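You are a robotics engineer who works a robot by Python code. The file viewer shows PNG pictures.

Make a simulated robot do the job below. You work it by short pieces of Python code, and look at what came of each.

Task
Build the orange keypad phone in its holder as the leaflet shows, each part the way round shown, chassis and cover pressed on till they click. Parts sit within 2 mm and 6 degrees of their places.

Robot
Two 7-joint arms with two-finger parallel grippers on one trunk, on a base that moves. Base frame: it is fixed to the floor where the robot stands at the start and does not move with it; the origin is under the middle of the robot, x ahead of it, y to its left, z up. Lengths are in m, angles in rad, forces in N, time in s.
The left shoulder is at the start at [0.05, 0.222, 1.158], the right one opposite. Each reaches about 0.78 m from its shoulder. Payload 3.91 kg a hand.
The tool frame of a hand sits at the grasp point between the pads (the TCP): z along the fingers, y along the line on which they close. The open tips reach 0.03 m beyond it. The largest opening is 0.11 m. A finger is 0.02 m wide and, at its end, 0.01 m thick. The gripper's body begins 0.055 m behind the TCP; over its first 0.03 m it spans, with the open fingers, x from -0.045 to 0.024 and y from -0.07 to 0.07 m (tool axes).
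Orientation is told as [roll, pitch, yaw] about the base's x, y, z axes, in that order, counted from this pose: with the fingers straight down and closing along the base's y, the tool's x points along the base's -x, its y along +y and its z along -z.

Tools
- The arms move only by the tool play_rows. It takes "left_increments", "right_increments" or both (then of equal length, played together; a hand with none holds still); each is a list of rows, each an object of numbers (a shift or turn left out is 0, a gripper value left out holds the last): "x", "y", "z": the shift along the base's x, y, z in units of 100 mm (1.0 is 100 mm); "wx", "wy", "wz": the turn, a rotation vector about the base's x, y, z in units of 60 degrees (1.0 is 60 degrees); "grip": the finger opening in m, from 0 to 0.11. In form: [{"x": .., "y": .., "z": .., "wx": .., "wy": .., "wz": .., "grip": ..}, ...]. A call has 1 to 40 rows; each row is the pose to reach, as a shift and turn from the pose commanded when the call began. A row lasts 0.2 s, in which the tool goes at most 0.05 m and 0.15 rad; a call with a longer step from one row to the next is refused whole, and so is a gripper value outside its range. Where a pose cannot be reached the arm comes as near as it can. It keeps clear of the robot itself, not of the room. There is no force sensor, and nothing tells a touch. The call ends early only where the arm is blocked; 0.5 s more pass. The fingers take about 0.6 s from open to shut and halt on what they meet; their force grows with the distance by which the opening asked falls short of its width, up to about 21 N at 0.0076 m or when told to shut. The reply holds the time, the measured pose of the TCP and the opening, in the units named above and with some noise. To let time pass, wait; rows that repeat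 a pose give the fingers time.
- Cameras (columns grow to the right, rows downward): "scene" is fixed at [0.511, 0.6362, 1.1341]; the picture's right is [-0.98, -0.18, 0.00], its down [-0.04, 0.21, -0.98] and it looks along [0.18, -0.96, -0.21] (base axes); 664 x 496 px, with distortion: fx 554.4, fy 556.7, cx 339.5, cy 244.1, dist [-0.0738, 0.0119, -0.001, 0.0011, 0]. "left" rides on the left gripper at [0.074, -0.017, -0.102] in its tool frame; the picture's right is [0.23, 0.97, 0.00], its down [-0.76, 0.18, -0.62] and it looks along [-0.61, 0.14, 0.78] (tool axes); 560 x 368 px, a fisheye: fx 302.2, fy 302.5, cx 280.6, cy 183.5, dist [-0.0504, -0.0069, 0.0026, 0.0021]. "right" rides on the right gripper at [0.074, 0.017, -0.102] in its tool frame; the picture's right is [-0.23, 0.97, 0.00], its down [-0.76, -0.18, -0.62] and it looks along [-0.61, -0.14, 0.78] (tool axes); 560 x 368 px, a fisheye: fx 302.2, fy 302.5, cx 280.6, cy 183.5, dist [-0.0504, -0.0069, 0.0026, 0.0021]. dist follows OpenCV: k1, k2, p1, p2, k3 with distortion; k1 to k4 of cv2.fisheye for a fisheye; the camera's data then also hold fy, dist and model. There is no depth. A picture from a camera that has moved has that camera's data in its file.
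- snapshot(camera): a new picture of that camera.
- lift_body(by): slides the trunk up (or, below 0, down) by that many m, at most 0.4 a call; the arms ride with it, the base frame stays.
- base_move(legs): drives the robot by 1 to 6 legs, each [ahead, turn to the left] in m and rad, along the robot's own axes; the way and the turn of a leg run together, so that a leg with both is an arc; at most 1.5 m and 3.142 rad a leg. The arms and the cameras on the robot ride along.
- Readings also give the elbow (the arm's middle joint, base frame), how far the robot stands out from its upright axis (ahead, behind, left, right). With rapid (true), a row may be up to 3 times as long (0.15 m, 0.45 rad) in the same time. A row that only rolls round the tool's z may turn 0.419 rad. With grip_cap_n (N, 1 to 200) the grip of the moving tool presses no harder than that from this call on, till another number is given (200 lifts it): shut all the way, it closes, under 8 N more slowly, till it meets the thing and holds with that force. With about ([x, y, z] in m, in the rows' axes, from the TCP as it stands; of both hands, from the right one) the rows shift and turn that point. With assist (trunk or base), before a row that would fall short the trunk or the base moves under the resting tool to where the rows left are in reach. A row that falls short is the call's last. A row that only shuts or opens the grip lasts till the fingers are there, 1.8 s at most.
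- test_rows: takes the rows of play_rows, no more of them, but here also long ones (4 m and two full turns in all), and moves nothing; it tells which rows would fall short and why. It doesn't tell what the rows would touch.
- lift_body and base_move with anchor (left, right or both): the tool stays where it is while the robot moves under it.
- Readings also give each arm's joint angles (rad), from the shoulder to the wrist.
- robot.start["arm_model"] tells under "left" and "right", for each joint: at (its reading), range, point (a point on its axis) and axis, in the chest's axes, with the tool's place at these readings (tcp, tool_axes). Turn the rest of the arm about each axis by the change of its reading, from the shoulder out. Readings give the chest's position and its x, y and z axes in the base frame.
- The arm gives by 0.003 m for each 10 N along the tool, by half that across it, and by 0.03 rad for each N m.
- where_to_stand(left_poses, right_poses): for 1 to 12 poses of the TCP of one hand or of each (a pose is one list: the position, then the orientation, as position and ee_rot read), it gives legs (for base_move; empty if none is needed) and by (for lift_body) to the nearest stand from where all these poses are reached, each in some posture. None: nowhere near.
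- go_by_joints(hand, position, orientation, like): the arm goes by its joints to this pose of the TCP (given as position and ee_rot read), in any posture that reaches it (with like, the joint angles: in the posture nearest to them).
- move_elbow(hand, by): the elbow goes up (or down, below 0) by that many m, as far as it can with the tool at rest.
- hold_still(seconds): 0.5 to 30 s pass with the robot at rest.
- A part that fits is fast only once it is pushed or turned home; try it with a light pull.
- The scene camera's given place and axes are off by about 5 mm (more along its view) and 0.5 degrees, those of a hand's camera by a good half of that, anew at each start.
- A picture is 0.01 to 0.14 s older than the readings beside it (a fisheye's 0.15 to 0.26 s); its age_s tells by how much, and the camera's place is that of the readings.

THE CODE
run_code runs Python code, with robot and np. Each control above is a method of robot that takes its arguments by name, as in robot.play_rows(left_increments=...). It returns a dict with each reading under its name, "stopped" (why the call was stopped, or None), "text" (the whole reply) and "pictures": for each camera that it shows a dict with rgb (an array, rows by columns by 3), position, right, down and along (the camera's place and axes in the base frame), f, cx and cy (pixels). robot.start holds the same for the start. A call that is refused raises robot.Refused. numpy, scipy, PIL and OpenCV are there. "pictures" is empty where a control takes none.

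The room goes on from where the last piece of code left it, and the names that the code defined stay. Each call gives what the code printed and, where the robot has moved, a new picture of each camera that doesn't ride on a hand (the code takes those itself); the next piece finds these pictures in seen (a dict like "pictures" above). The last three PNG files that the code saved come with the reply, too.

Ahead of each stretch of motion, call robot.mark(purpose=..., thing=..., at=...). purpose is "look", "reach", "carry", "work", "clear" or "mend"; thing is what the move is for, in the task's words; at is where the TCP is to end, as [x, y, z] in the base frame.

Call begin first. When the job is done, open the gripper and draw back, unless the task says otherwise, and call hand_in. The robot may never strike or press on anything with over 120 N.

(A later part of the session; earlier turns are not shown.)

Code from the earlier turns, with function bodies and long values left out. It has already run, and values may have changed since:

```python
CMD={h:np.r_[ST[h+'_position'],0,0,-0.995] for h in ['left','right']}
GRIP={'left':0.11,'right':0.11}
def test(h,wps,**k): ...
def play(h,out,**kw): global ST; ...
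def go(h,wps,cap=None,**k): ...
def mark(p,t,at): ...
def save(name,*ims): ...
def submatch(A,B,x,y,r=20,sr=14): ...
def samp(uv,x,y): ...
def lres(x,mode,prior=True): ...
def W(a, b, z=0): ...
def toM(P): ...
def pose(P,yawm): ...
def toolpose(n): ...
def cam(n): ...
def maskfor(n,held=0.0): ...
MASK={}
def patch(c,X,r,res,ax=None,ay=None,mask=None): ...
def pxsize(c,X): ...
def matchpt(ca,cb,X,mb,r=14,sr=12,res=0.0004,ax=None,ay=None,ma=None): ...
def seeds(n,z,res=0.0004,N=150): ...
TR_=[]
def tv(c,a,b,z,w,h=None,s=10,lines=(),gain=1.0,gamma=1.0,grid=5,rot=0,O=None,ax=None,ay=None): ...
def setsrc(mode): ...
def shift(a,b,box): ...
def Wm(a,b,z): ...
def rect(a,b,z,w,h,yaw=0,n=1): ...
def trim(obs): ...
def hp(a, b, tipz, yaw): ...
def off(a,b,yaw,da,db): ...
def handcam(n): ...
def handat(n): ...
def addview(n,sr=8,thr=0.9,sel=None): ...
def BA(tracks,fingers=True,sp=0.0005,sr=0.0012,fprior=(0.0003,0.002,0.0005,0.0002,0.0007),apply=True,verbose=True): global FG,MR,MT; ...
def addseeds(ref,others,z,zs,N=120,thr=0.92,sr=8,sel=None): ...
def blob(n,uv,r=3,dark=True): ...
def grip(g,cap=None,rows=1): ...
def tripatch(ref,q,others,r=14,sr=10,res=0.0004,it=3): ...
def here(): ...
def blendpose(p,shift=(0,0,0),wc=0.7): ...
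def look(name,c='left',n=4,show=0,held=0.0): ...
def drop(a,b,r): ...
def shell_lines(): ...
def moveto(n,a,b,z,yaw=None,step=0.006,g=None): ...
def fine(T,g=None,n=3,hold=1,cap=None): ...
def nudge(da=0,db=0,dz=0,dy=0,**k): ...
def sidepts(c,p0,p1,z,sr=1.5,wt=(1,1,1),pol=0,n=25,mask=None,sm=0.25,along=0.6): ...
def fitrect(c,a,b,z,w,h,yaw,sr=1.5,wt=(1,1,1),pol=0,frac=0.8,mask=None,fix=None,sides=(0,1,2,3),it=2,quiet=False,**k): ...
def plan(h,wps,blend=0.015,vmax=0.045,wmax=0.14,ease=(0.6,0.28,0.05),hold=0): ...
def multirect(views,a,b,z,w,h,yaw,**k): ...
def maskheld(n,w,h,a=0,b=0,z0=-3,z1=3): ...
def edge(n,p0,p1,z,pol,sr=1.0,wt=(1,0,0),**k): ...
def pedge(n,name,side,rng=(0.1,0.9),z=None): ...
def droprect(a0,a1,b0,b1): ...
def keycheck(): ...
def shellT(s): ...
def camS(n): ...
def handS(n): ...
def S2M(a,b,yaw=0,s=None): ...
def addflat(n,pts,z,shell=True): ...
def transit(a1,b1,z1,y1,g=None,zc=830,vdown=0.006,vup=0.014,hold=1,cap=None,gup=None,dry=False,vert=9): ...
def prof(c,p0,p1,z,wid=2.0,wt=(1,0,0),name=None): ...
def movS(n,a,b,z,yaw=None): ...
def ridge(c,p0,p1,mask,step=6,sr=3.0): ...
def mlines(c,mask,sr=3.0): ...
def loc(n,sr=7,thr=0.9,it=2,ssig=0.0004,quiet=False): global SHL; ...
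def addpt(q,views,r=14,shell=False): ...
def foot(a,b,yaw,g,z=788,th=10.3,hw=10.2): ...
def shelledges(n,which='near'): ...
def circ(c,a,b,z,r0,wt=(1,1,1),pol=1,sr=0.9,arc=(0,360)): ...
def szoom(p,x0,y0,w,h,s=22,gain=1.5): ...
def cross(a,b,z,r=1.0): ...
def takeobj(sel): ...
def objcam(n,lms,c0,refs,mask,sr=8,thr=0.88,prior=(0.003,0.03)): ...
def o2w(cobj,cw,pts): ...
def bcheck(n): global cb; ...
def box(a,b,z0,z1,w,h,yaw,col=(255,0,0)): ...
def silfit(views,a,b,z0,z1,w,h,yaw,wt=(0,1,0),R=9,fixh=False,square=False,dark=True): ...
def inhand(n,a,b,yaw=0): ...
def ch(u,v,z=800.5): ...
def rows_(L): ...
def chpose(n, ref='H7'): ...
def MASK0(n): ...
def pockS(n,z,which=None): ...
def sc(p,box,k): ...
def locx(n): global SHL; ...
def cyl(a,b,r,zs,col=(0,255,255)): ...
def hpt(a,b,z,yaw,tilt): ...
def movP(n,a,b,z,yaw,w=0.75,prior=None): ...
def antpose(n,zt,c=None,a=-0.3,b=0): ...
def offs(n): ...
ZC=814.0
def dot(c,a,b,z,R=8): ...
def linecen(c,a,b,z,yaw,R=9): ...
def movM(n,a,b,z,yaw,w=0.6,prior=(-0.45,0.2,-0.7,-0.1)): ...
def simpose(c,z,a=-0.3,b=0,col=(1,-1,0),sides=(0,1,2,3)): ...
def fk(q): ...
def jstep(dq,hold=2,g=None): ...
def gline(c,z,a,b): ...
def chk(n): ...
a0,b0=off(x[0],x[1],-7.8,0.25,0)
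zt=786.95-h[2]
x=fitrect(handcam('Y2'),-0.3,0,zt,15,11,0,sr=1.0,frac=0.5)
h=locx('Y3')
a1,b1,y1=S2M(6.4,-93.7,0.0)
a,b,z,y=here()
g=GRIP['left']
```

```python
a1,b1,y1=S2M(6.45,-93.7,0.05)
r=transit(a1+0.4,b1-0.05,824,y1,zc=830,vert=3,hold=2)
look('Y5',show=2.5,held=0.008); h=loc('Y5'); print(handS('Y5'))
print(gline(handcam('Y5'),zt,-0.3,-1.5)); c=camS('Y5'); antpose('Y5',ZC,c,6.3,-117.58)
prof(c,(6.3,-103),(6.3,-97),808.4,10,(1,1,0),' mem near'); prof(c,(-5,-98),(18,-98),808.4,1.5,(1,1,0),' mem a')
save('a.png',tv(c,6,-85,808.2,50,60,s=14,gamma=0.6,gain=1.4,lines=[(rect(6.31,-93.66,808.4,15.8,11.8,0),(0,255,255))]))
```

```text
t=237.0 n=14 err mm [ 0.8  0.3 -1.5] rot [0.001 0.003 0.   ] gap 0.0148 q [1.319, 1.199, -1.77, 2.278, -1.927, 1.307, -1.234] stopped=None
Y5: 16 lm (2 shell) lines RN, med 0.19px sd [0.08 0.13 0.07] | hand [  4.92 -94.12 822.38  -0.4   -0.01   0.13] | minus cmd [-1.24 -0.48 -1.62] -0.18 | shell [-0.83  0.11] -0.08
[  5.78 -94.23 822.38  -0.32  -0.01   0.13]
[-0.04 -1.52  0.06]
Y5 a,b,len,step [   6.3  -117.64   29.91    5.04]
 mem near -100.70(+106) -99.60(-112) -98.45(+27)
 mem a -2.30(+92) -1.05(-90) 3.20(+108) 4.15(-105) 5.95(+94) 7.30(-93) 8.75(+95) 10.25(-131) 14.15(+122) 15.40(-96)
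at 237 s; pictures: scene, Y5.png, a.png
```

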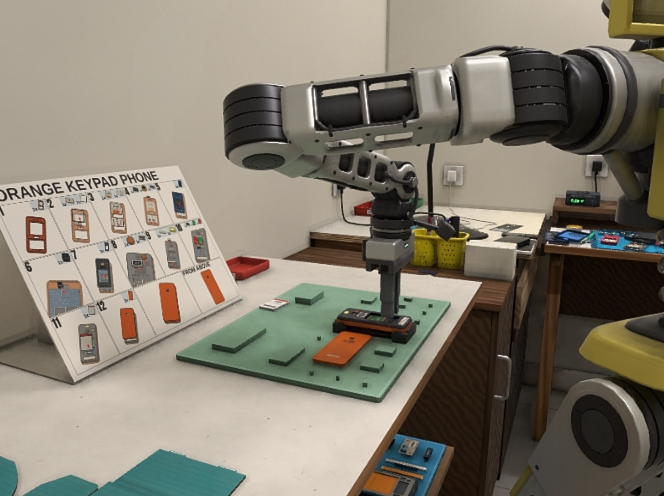

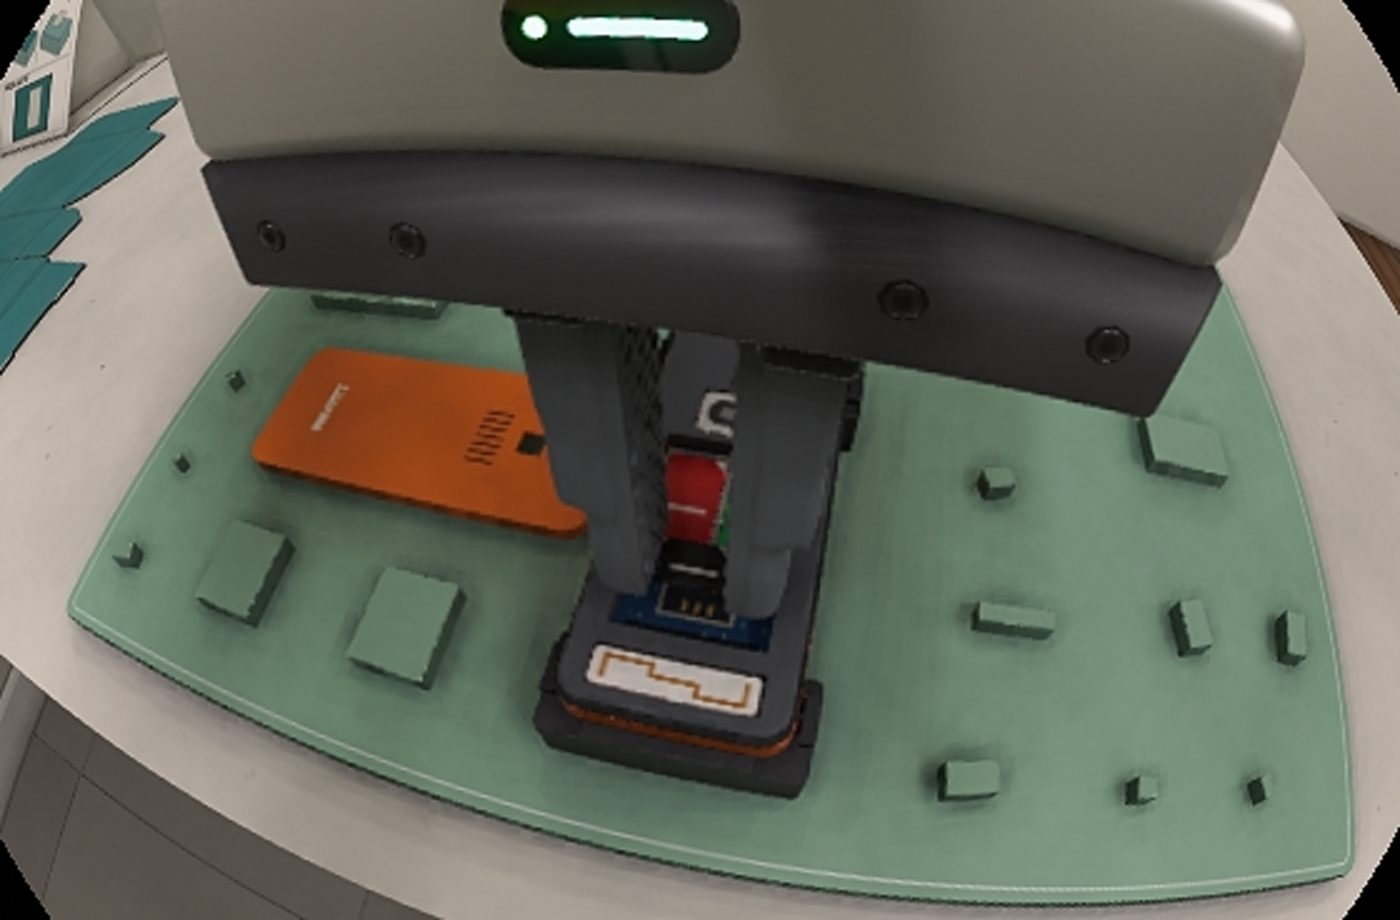

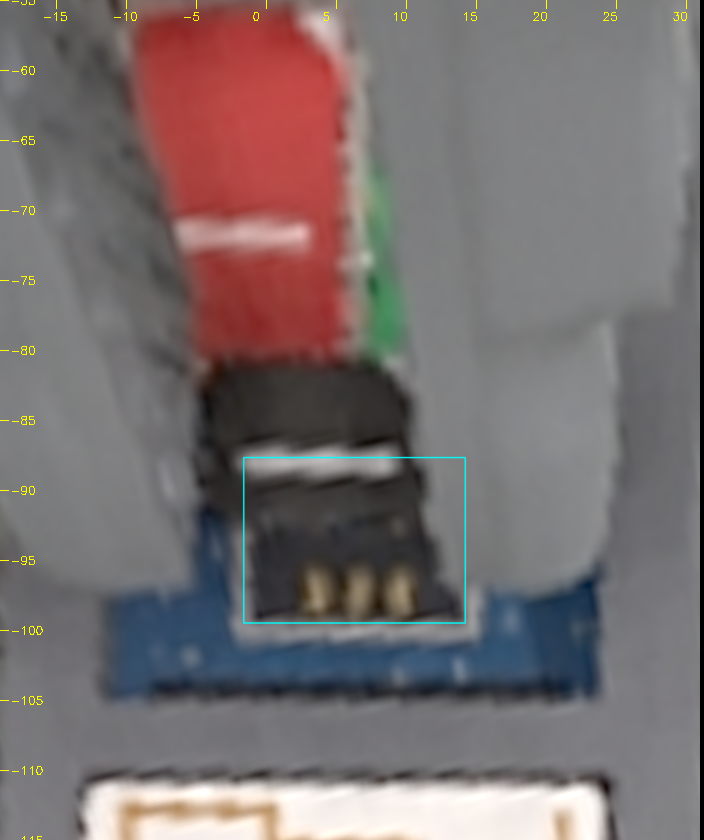

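```python
r=fine(movP('Y5',6.62,-93.72,815.6,0.0,w=0.5,prior=(-0.55,-0.05,-0.9,-0.1)),n=5,hold=3)
look('Y6',held=0.008); h=loc('Y6'); print(handS('Y6'))
print(gline(handcam('Y6'),zt,-0.3,-1.5)); c=camS('Y6'); antpose('Y6',ZC,c,6.3,-117.58)
prof(c,(6.3,-103),(6.3,-97),808.4,10,(1,1,0),' mem near'); prof(c,(-5,-98.6),(18,-98.6),808.4,1.0,(1,1,0),' mem a')
prof(c,(-15,-103),(-6,-103),ZC,3,(1,1,1),' win l'); prof(c,(20,-105),(28,-105),ZC,2,(1,1,1),' win r')
save('a.png',tv(c,6,-95,808.4,40,30,s=24,gamma=0.6,gain=1.6,lines=[(rect(6.31,-93.66,808.4,15.8,11.8,0),(0,255,255))]))
```

```text
t=238.7 n=8 err mm [-0.  -0.1 -1.1] rot [0.001 0.003 0.004] gap 0.0148 q [1.304, 1.19, -1.775, 2.264, -1.943, 1.293, -1.223] stopped=None
Y6: 14 lm (2 shell) lines RN, med 0.26px sd [0.08 0.13 0.07] | hand [  5.93 -93.6  816.14   0.08  -0.04   0.1 ] | minus cmd [-0.73 -0.26 -0.72] 0.02 | shell [-0.73  0.06] -0.09
[  6.71 -93.66 816.14   0.17  -0.04   0.1 ]
[-0.04 -1.52  0.03]
Y6 a,b,len,step [   6.26 -117.62   29.94    5.04]
 mem near -100.75(+80) -99.55(-91) -98.35(+31)
 mem a -3.35(-49) -2.05(+51) -1.15(-71) 3.05(+82) 4.60(-62) 6.00(+64) 7.40(-62) 9.05(+74) 10.40(-50) 13.85(+62)
 win l -10.65(-57) -9.35(+25) -8.00(+12)
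 win r 20.35(-31) 23.65(+135)
at 239 s; pictures: scene, a.png
```

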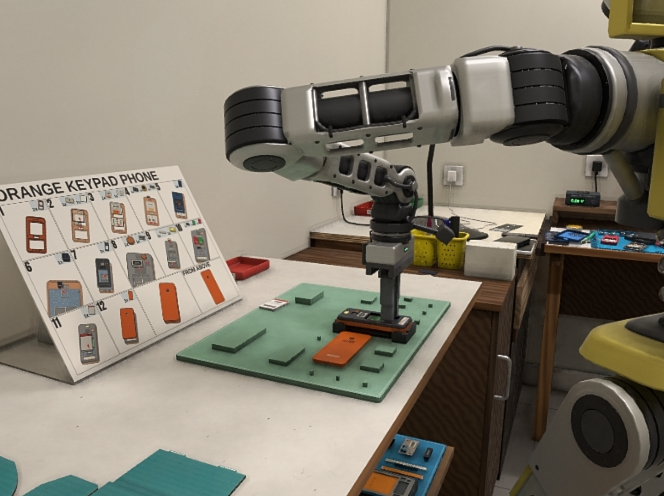

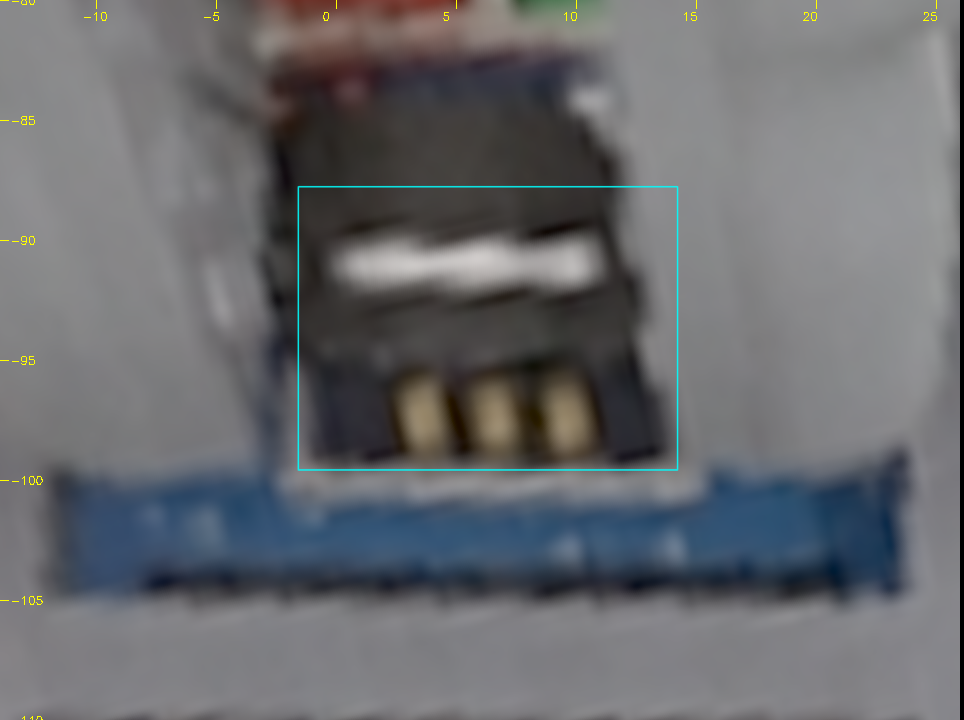

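```python
mark('clear','memory card',CMD['left'])
r=grip(0.019,rows=3)
look('Y7'); h=loc('Y7'); print(handS('Y7'))
c=camS('Y7'); print(gline(c,808.2,6.5,-95.2)); prof(c,(6.3,-103),(6.3,-85),808.4,6,(1,1,0),' b'); prof(c,(-5,-97.5),(18,-97.5),808.4,1.5,(1,1,0),' a')
save('a.png',tv(c,6,-88,808.3,40,44,s=20,gamma=0.6,gain=1.6,lines=[(rect(6.55,-93.75,808.4,15.8,11.8,0),(0,255,255))]),tv(c,6,-88,808.3,40,44,s=20,gamma=0.6,gain=1.6))
```

```text
t=239.7 n=3 err mm [-0.  -0.1 -1.1] rot [0.001 0.003 0.004] gap 0.019 q [1.306, 1.19, -1.775, 2.264, -1.943, 1.293, -1.223] stopped=None
Y7: 14 lm (2 shell) lines RN, med 0.27px sd [0.08 0.13 0.07] | hand [  5.92 -93.61 816.15   0.08  -0.04   0.1 ] | minus cmd [-0.74 -0.27 -0.71] 0.02 | shell [-0.75  0.05] -0.09
[  6.71 -93.66 816.15   0.17  -0.04   0.1 ]
[  6.71 -95.59   1.55]
 b -100.65(+120) -99.60(-125) -96.35(+159) -95.05(-176) -88.15(+117) -87.00(-107)
 a -4.65(-46) -2.40(+77) -1.35(-66) 14.05(+147) 15.40(-129) 16.50(+30)
at 240 s; pictures: scene, a.png
```

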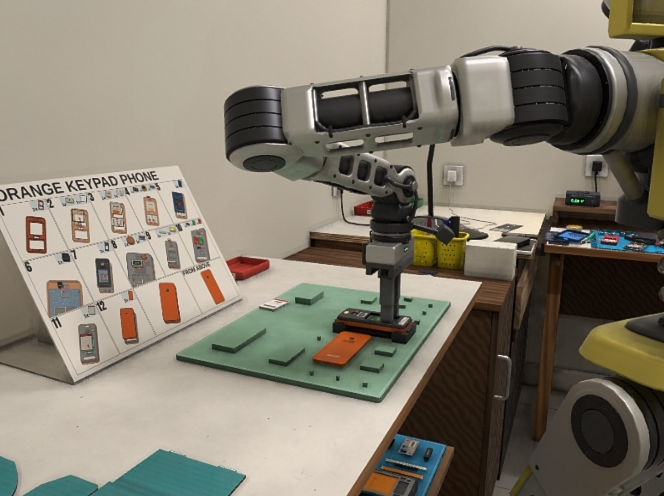

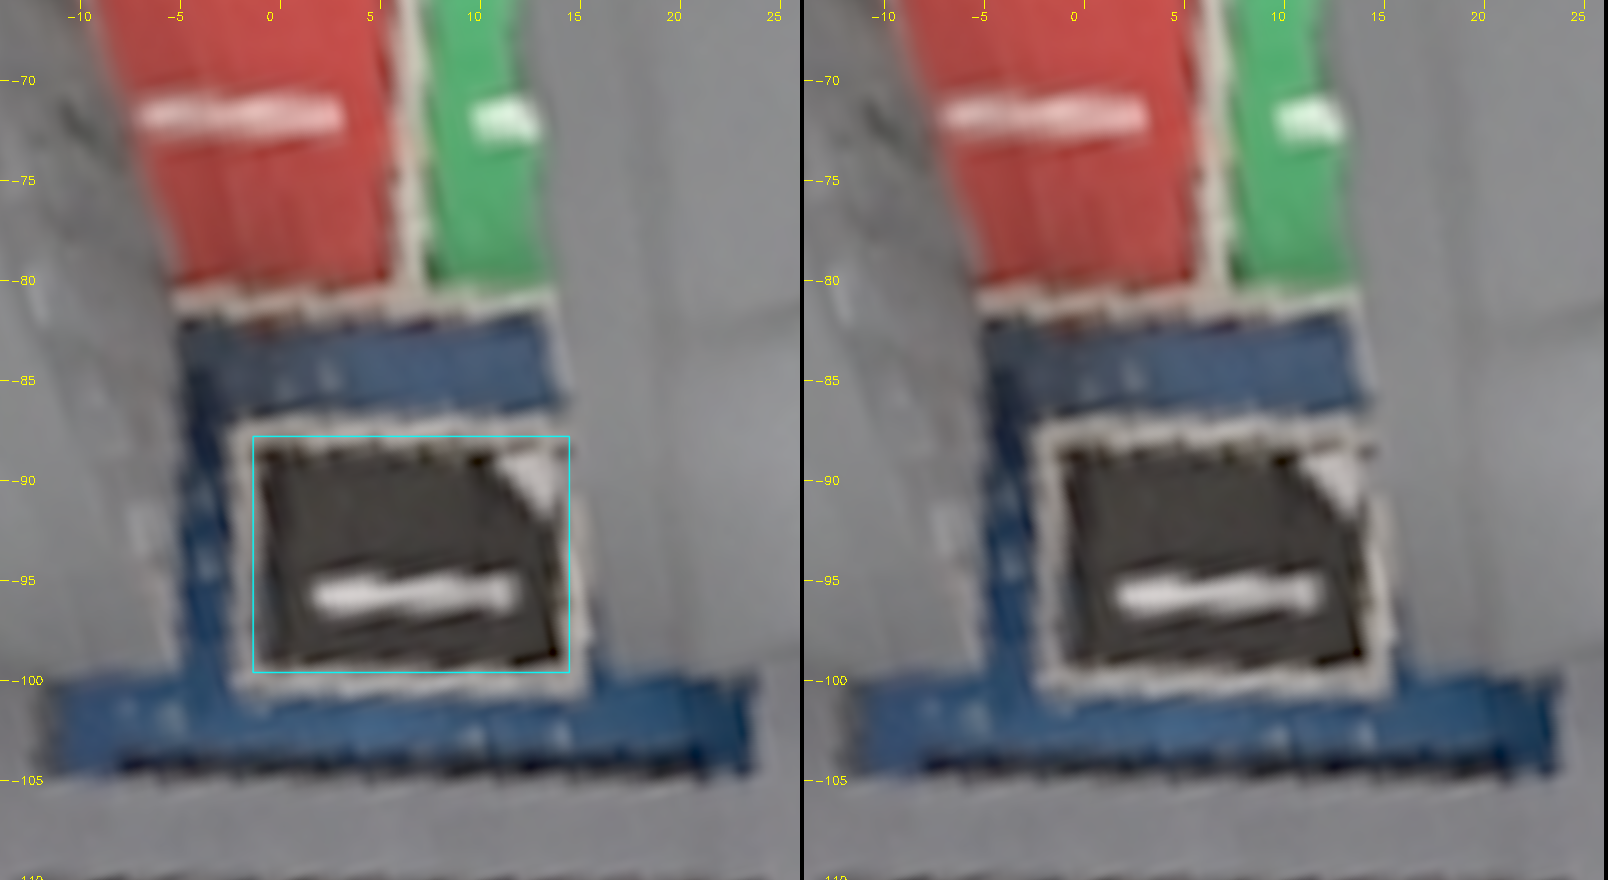

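```python
ims=[tv(cam(n),60,140,791.9,110,80,s=7,gamma=0.9,grid=10) for n in ['K1','T1']]; save('b.png',*ims)
a,b,z,y=here()
mark('reach','battery',hp(52,150,791.5,0))
r=go('left',[(hp(a,b,824,y),None,0.012),(hp(14,-50,827,0),0.03,0.025)],blend=0.005,hold=2)
look('Y8',show=2.5); h=loc('Y8'); print(handS('Y8'))
c=camS('Y8')
print('mem',gline(c,808.2,6.5,-95.5),'red',gline(c,808.2,-2.1,-71.6),'green',gline(c,808.2,14.4,-71.7))
prof(c,(6.3,-103),(6.3,-85),808.4,6,(1,1,0),' b'); prof(c,(-5,-97.5),(18,-97.5),808.4,1.5,(1,1,0),' a'); prof(c,(-5,-93),(18,-93),808.4,1.5,(1,1,0),' a')
save('a.png',tv(c,6,-80,808.3,44,62,s=16,gamma=0.7,gain=1.3))
```

```text
t=241.2 n=7 err mm [ 0.2 -0.7 -1.6] rot [0.001 0.001 0.005] gap 0.03 q [1.41, 1.199, -1.796, 2.14, -1.829, 1.29, -1.375] stopped=None
Y8: 23 lm (5 shell) lines RN, med 0.20px sd [0.09 0.09 0.06] | hand [ 13.9  -49.68 825.88   0.18   0.14   0.01] | minus cmd [-0.1   0.32 -1.12] 0.18 | shell [-0.47  0.14] -0.46
[ 14.24 -49.76 825.88   0.64   0.14   0.01]
mem [  6.39 -95.47   1.97] red [ -2.08 -71.6    0.34] green [ 14.3  -71.65   0.85]
 b -100.45(+240) -99.45(-283) -96.15(+383) -94.90(-372) -88.10(+197) -86.95(-184)
 a -2.45(+156) -1.25(-231) 14.20(+288) 15.05(-240)
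 a -2.35(+159) -1.30(-244) 14.10(+264) 15.15(-172)
at 241 s; pictures: scene, b.png, Y8.png, a.png
```

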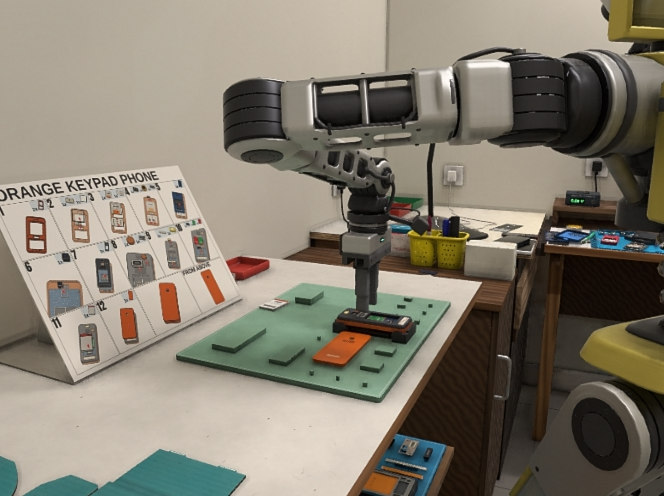

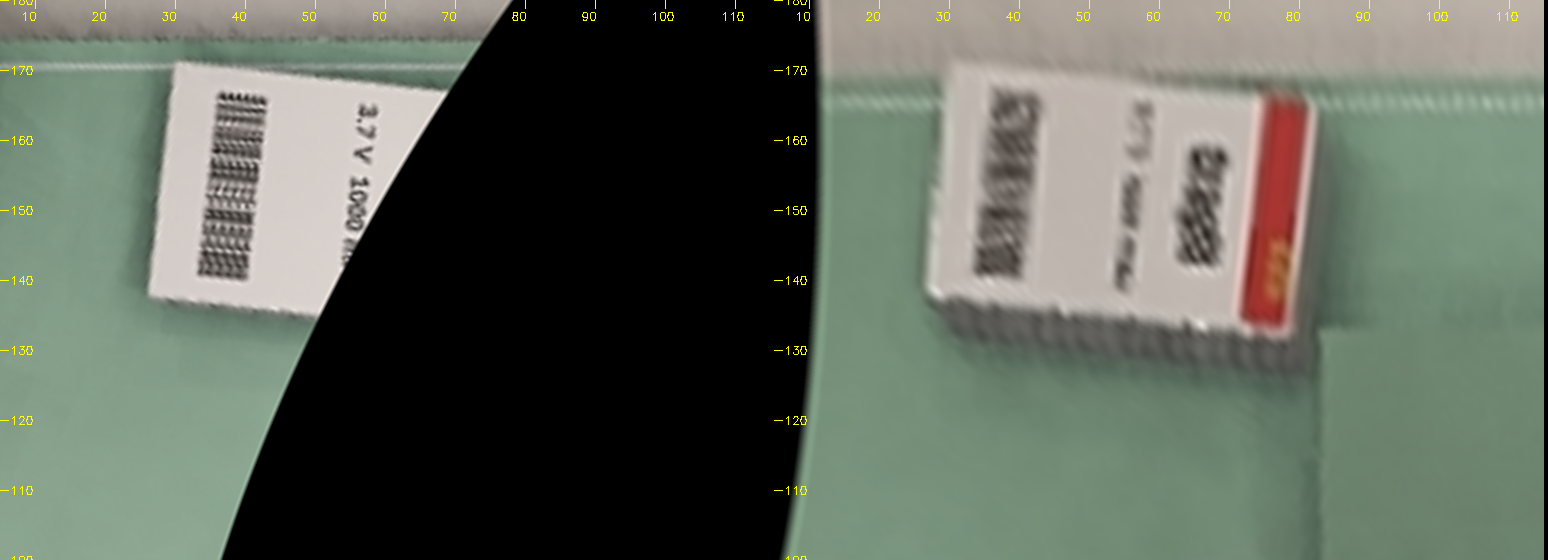

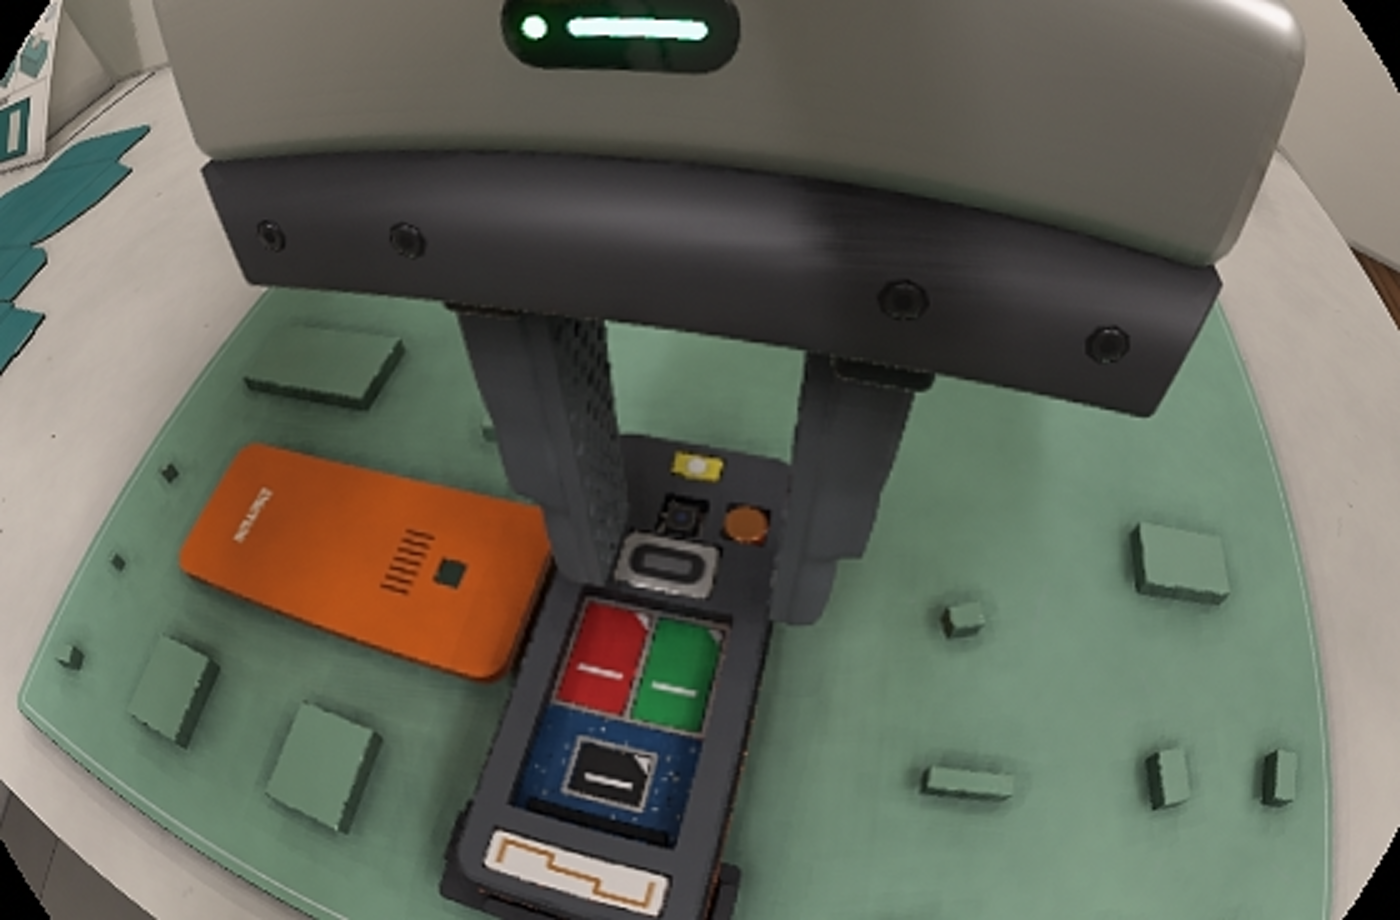

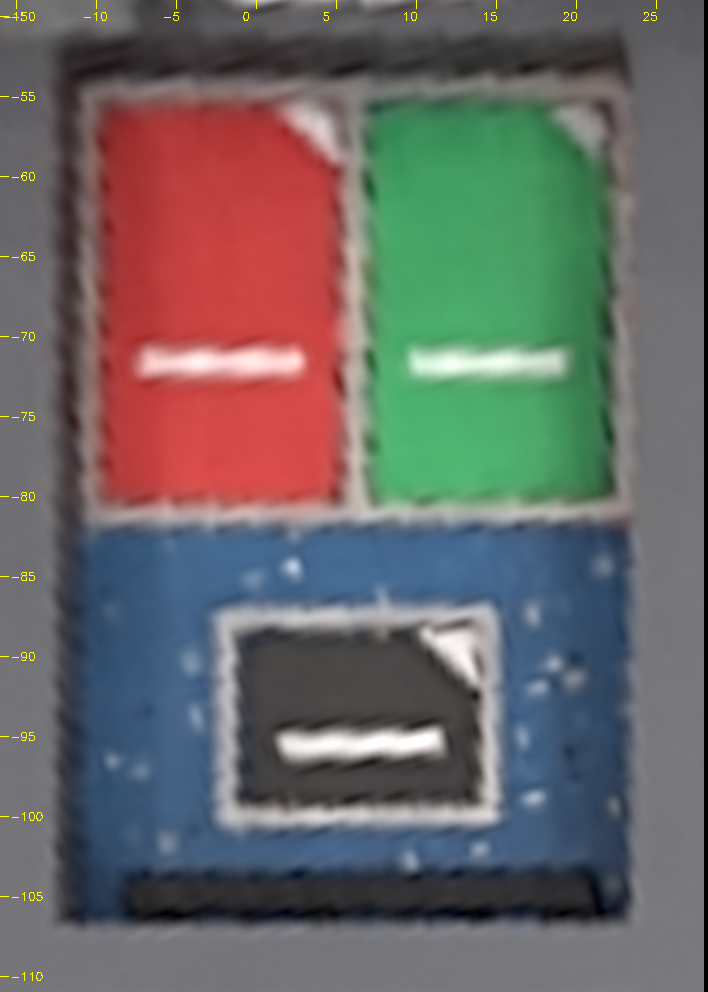

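```python
for nm,f,views in [('LED',lambda c:dot(c,6.3,-15.7,ZC)[:2],['T6','Y8','G4']),
                   ('motor',lambda c:circ(c,21.7,-29.9,ZC,4.8,wt=(1,-1,0),pol=0,sr=1.0,arc=(0,360))[:2],['T4','Y8']),
                   ('speaker',lambda c:fitrect(c,6.59,-44.5,ZC,17,8.6,0,sr=1.0,frac=0.4,quiet=True)[:2],['T4','T6','Y8','P11'])]:
    for n in views:
        c=camS(n); x=f(c); P=toM(c['position'])*1000; print(nm,n,np.round(x,2),'slope',((x-P[:2])/(P[2]-ZC)).round(2))
save('a.png',*[tv(camS(n),10,-28,ZC,40,44,s=14,gamma=0.7,gain=1.3) for n in ['T6','Y8','G4']])
for n in ['Y8','H10','P11','A1']:
    c=camS(n); prof(c,(-15,-95),(-7,-95),ZC,16,(1,1,0),n+' win l'); prof(c,(20,-95),(28,-95),ZC,16,(1,1,1),' win r'); prof(c,(6,-111),(6,-103),ZC,20,(1,1,1),' win n'); prof(c,(6,-57),(6,-51),ZC,20,(1,1,1),' win f')
x=fitrect(cam('T1'),54.3,151.5,791.9,52.5,34,-5.8,sr=1.5,wt=(1,0,1)); x=fitrect(cam('K1'),54.3,151.5,791.9,52.5,34,-5.8,sr=1.5,wt=(1,0,1),sides=(0,2,3),frac=0.8,mask=MASK['K1'])
```

```text
LED T6 [  6.33 -15.82] slope [-0.13  0.56]
LED Y8 [  6.21 -15.66] slope [-0.19  0.75]
LED G4 [  6.17 -15.55] slope [-0.19  0.89]
circle [ 21.59 -30.34   5.05] 30 0.07
motor T4 [ 21.59 -30.34] slope [-0.03  0.43]
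circle [ 21.53 -30.03   5.14] 30 0.11
motor Y8 [ 21.53 -30.03] slope [-0.08  0.66]
speaker T4 [  6.61 -44.67] slope [-0.13  0.33]
speaker T6 [  6.54 -44.59] slope [-0.13  0.35]
speaker Y8 [  6.05 -44.53] slope [-0.19  0.56]
speaker P11 [  6.62 -44.53] slope [-0.14  0.57]
Y8 win l -10.80(-95) -8.95(+19)
 win r 23.70(+130)
 win n -107.40(-226) -106.40(+53) -104.15(+128)
 win f -56.55(-157) -54.05(+70) -51.70(+241)
H10 win l -10.65(-71) -9.25(+14)
 win r 23.75(+120)
 win n -107.55(-191) -104.70(+107)
 win f -56.75(-59) -55.95(+15) -54.10(+74) -51.55(-54)
P11 win l -10.85(-97) -9.50(+26)
 win r 23.60(+150)
 win n -107.65(-264) -106.40(+79) -103.95(+165)
 win f -56.60(-184) -54.15(+78) -51.70(+287)
A1 win l -11.05(-81) -7.60(-17)
 win r 20.90(+26) 22.05(-28) 23.50(+43)
 win n -107.60(-163) -105.60(+84) -103.25(+31)
 win f -54.25(+74) -51.65(+215)
rect [ 54.49 151.55  53.    33.71  -6.76] z 791.9 n [25 25 24 25] mad 0.11
rect [ 54.04 151.61  52.5   33.81  -6.41] z 791.9 n [10  0 18 25] mad 0.04
at 241 s; pictures: a.png
```

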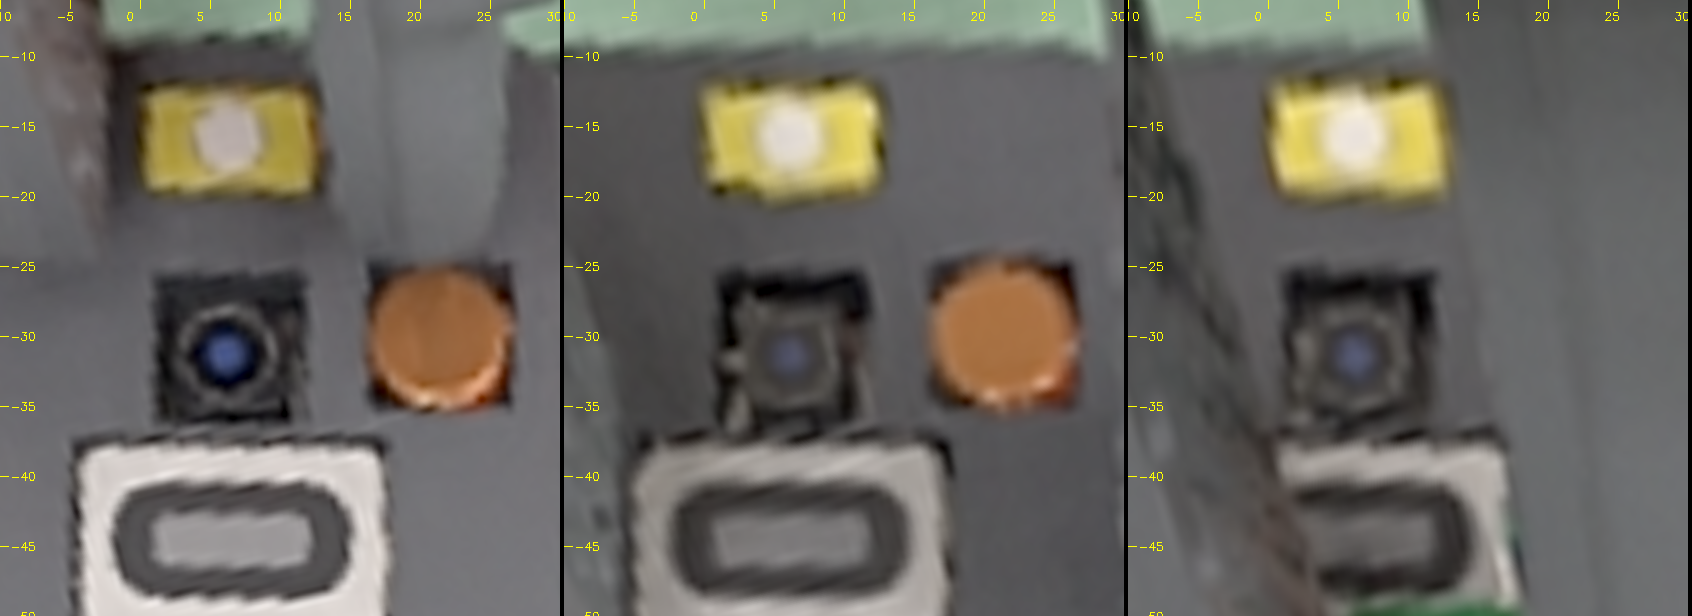

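```python
SHL=np.array([-0.00055,0.0001,np.radians(-0.3)])
BT=(54.25,151.55,-6.5); a0,b0=off(*BT,0.2,0)
a,b,z,y=here()
wps=[(hp(a0-3,b0-14,826,-6),0.058,0.045),(hp(a0+0.3,b0-0.1,814,-6.5),0.058,0.025),(hp(a0+0.3,b0-0.1,808,-6.5),0.058,0.018),(hp(a0+0.3,b0-0.1,800,-6.5),0.058,0.007)]
print(test('left',wps,blend=0.008))
r=go('left',wps,blend=0.008,hold=2)
look('Z1',show=2.5); h=locx('Z1')
x=fitrect(cam('Z1'),BT[0],BT[1],791.9,52.6,33.75,BT[2],sr=1.5,wt=(1,0,1)); print(inhand('Z1',x[0],x[1],x[4]))
save('a.png',tv(cam('Z1'),54,151,791.9,90,60,s=12,gamma=0.9,grid=10,lines=box(BT[0],BT[1],786.3,791.9,52.6,33.75,BT[2])))
```

```text
9 rows: every row is in reach
{'stopped': None, 'text': 'every row is in reach', 'every row is in reach': '', 'pictures': {}}
t=243.5 n=11 err mm [ 0.9 -0.2 -0.5] rot [-0.003 -0.003 -0.001] gap 0.0581 q [1.389, 0.899, -1.744, 1.175, -1.555, 1.234, -2.197] stopped=None
Z1: 8 lm (0 shell) lines RF, med 0.46px sd [0.1  0.08 0.1 ] | hand [ 54.31 151.59 799.93  -6.72  -0.01  -0.13] | minus cmd [-0.44  0.16 -0.07] -0.22 | shell [-0.55  0.1 ] -0.30
rect [ 54.4  151.88  52.8   33.87  -6.47] z 791.9 n [24 21 25 25] mad 0.11
[0.05 0.3  0.25]
at 244 s; pictures: scene, Z1.png, a.png
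```

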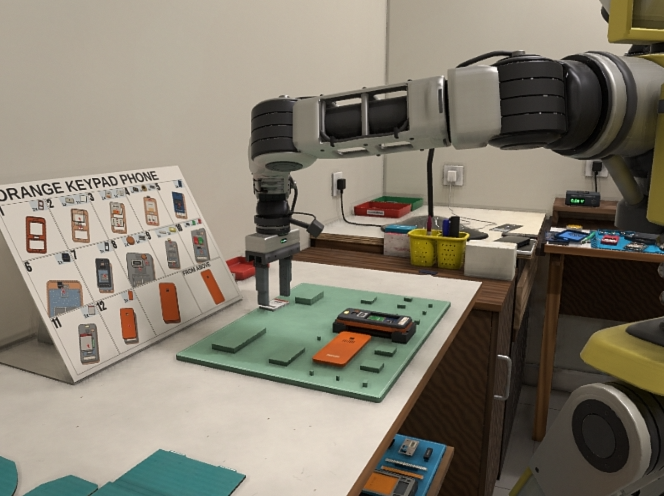

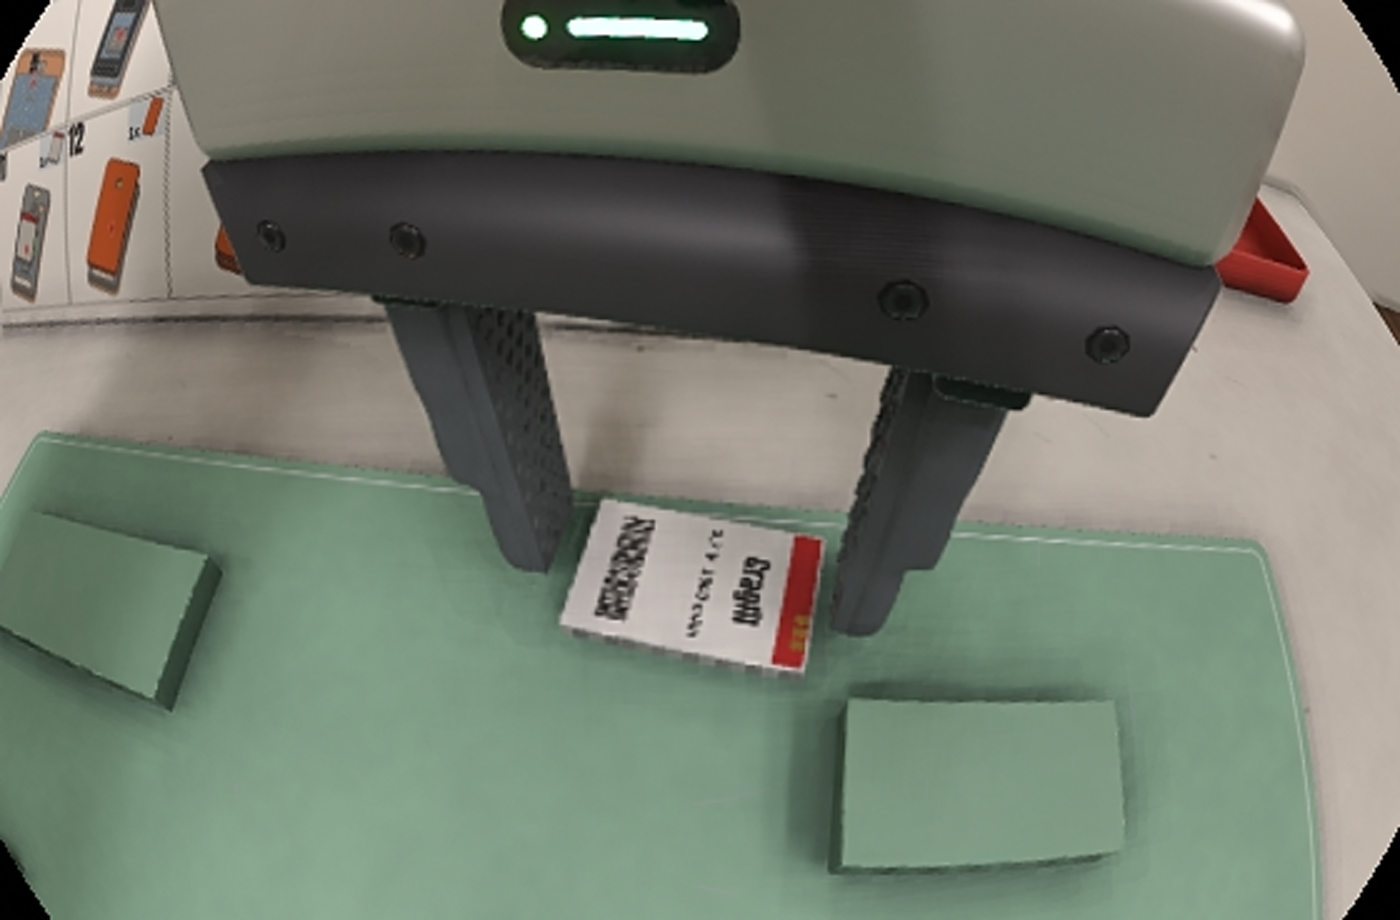

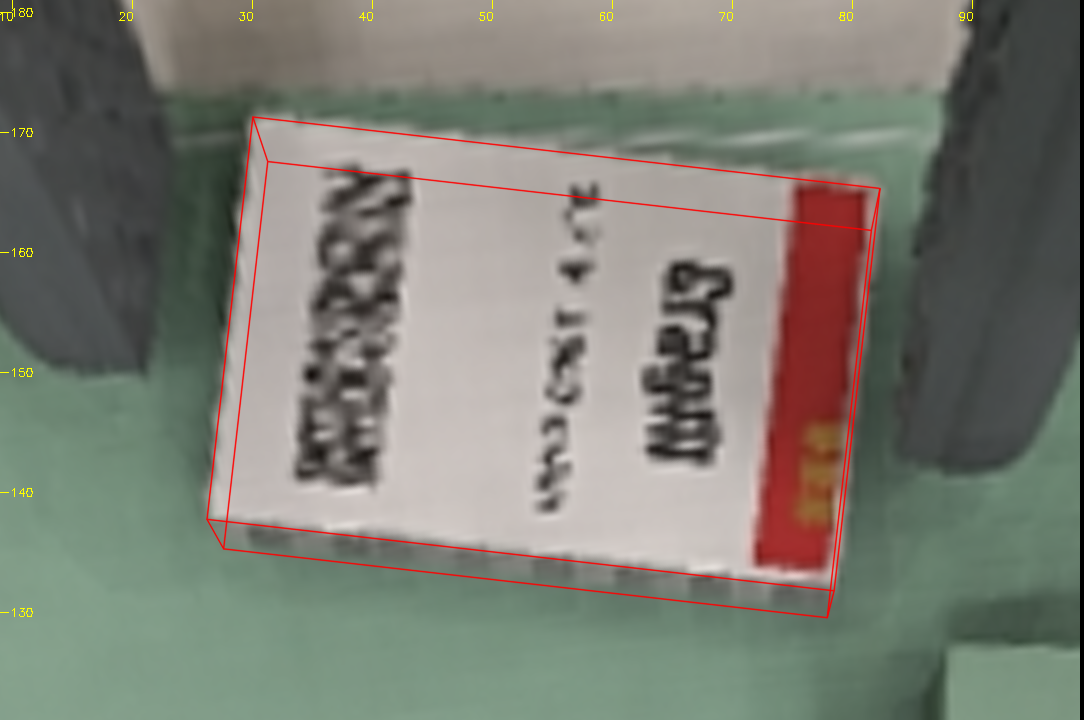

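```python
X=multirect(['Z1','T1','T3'],54.4,151.8,791.9,52.8,33.9,-6.5,sr=1.5,wt=(1,0,1))
a0,b0=off(54.4,151.85,-6.47,0.15,0)
r=fine(movM('Z1',a0,b0,791.0,-6.47,w=0.5),n=4,hold=2)
look('Z2'); h=locx('Z2'); zt=791.9-h[2]; print(zt)
x=fitrect(handcam('Z2'),-0.15,0,zt,52.8,33.9,0,sr=1.5,wt=(1,0,1))
r=grip(0.049,cap=5,rows=3)
look('Z3',held=0.018); h=locx('Z3')
x=fitrect(handcam('Z3'),-0.15,0,zt,52.8,33.9,0,sr=1.2,wt=(1,0,1))
save('a.png',np.vstack([tv(handcam(n),0,0,zt,76,46,s=14,gamma=0.9,lines=box(-0.15,0,zt-5.6,zt,52.8,33.9,0)) for n in ['Z2','Z3']]))
```

```text
Z1 [ 54.47 151.86  52.86  33.85  -6.54]
  T1 [ 54.48 151.55  53.    33.71  -6.77]
  T3 [ 54.57 151.53  53.02  33.73  -6.34]
centre [ 54.38 151.92 791.66] [[0.2, -0.1], [-0.0, 0.1], [0.0, 0.0]]
t=244.8 n=6 err mm [ 0.4  0.3 -0.5] rot [-0.002 -0.     0.005] gap 0.0581 q [1.37, 0.89, -1.744, 1.157, -1.557, 1.216, -2.194] stopped=None
Z2: 8 lm (0 shell) lines RF, med 0.53px sd [0.09 0.08 0.1 ] | hand [ 54.17 151.32 790.9   -6.23  -0.    -0.04] | minus cmd [-0.82 -0.33 -0.49] 0.08 | shell [-0.55  0.1 ] -0.30
1.0
rect [ 0.07  0.57 52.79 33.83 -0.2 ] z 1.0 n [25 24 24 25] mad 0.1
t=246.0 n=3 err mm [ 0.4  0.2 -0.4] rot [-0.003 -0.002  0.005] gap 0.0527 q [1.37, 0.89, -1.744, 1.157, -1.557, 1.216, -2.194] stopped=None
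Z3: 2 lm (0 shell) lines RF, med 0.45px sd [0.12 0.34 0.18] | hand [ 54.21 151.36 790.95  -6.26  -0.01  -0.08] | minus cmd [-0.78 -0.29 -0.43] 0.05 | shell [-0.55  0.1 ] -0.30
rect [-0.1   0.49 52.67 33.79 -0.18] z 1.0 n [25 22 25 25] mad 0.1
at 246 s; pictures: scene, a.png
```

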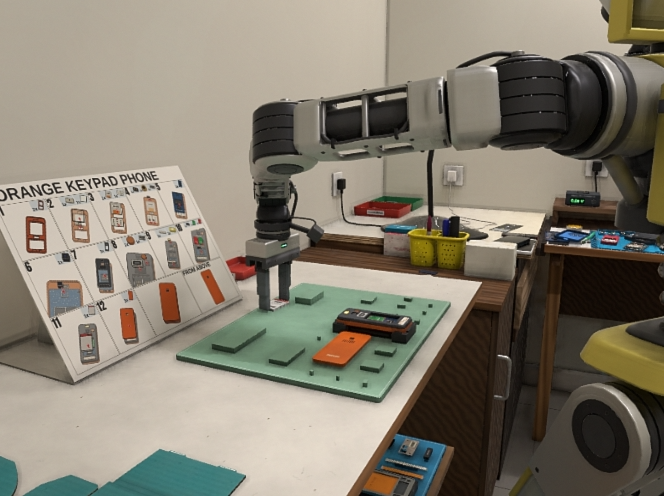

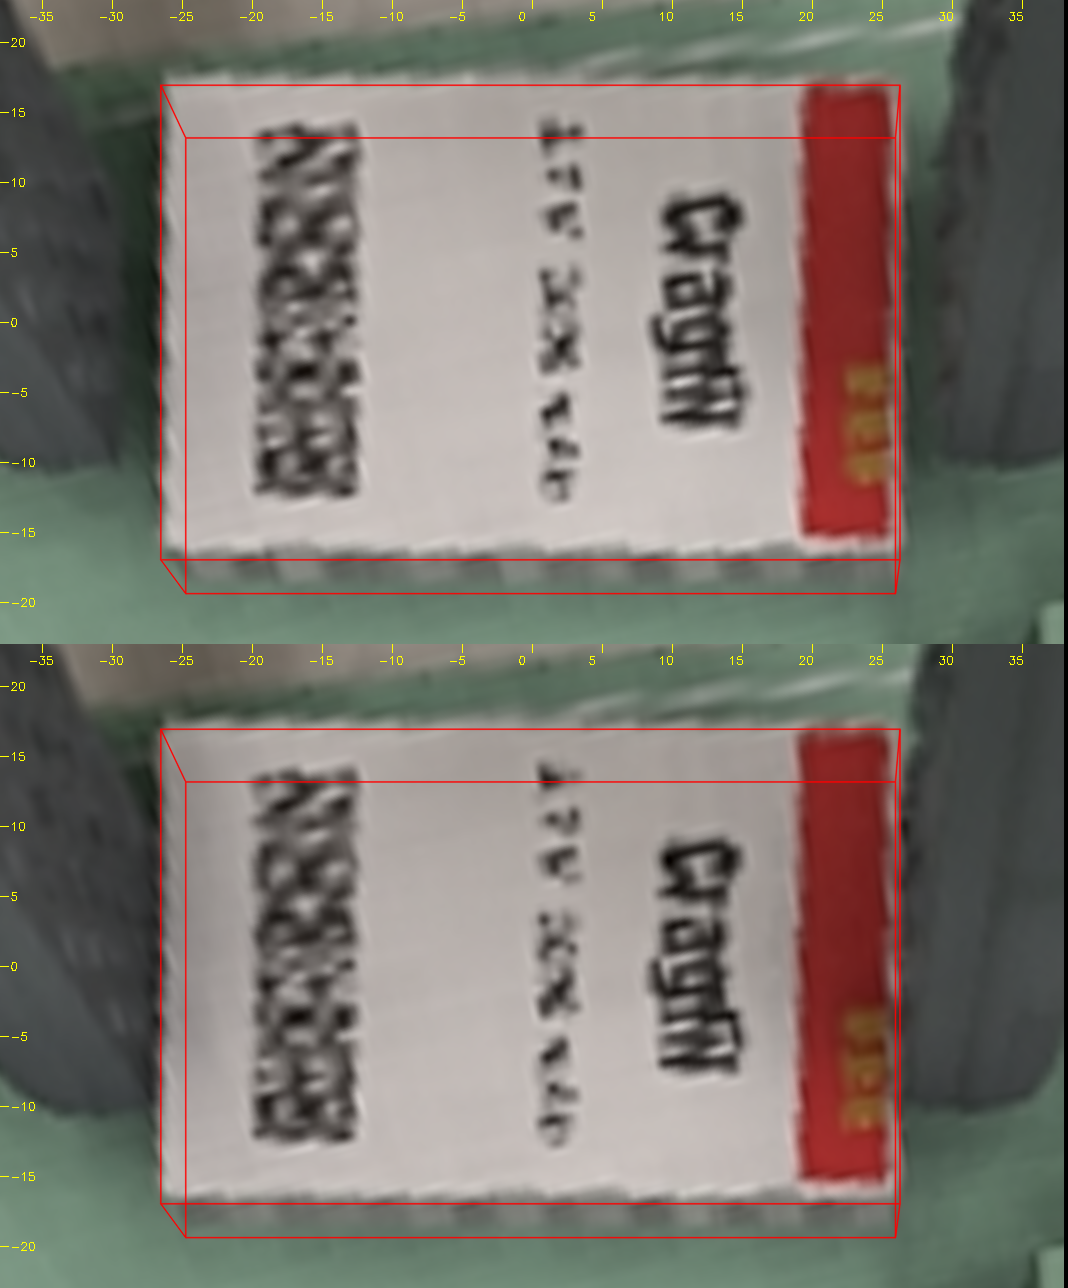

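```python
droprect(22,86,128,174)
for t in TR_:
    if t.get('shell') and not t.get('gone'):
        p=toM(t['X'])*1000
        if -108<p[1]<-54: t['gone']=True
addflat('Y8',[(21.5,-30.0),(16,-37.8),(16.3,-51),(-3.8,-37.8),(-3.8,-51),(12,-12.5),(0.5,-19),(6.2,-31.2)],ZC)
a1,b1,y1=S2M(7.13,-80.75,90.0)
mark('carry','battery',hp(a1,b1,815.5,y1))
print(transit(a1+0.4,b1-0.2,824,y1,zc=832,vert=3,dry=True))
r=transit(a1+0.4,b1-0.2,824,y1,zc=832,vert=3,hold=2)
look('Z4',show=2.5,held=0.018); maskheld('Z4',55,36,z0=-5,z1=1.5); h=loc('Z4'); print(handS('Z4'))
x=fitrect(handcam('Z4'),-0.15,0.5,zt,52.8,33.9,0,sr=1.2,wt=(1,0,1))
c=camS('Z4'); prof(c,(20,-70),(28,-70),ZC,12,(1,1,1),' win r'); prof(c,(20,-95),(28,-95),ZC,12,(1,1,1),' win r'); prof(c,(21.5,-111),(21.5,-103),ZC,2,(1,1,1),' win n'); prof(c,(21.5,-57),(21.5,-51),ZC,2,(1,1,1),' win f')
save('a.png',tv(c,6,-68,ZC,70,130,s=9,gamma=0.7,gain=1.2,grid=10,lines=[(rect(6.46,-80.87,ZC,34.5,53.45,-0.2),(0,255,255))]))
```

```text
18 rows: every row is in reach
{'stopped': None, 'text': 'every row is in reach', 'every row is in reach': '', 'pictures': {}}
t=250.1 n=20 err mm [ 0.8 -0.  -1.2] rot [-0.004  0.007 -0.001] gap 0.0527 q [1.372, 1.215, -1.782, 2.251, -1.88, 1.307, 0.283] stopped=None
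Z4: 5 lm (2 shell) lines N, med 0.14px sd [0.13 0.14 0.21] | hand [  6.3  -80.52 823.08  89.38   0.24   0.19] | minus cmd [-0.6   0.33 -0.92] -0.32 | shell [-0.38  0.1 ] -0.25
[  6.74 -80.61 823.08  89.63   0.24   0.19]
rect [-0.14  0.45 52.57 33.93 -0.01] z 1.0 n [23 22 24 25] mad 0.12
 win r 21.15(-354)
 win r 20.90(-378) 23.55(+94)
 win n -108.80(+56) -107.65(-118) -105.75(+42) -104.65(-48)
 win f -55.95(-83) -54.40(-66)
at 250 s; pictures: scene, Z4.png, a.png
```

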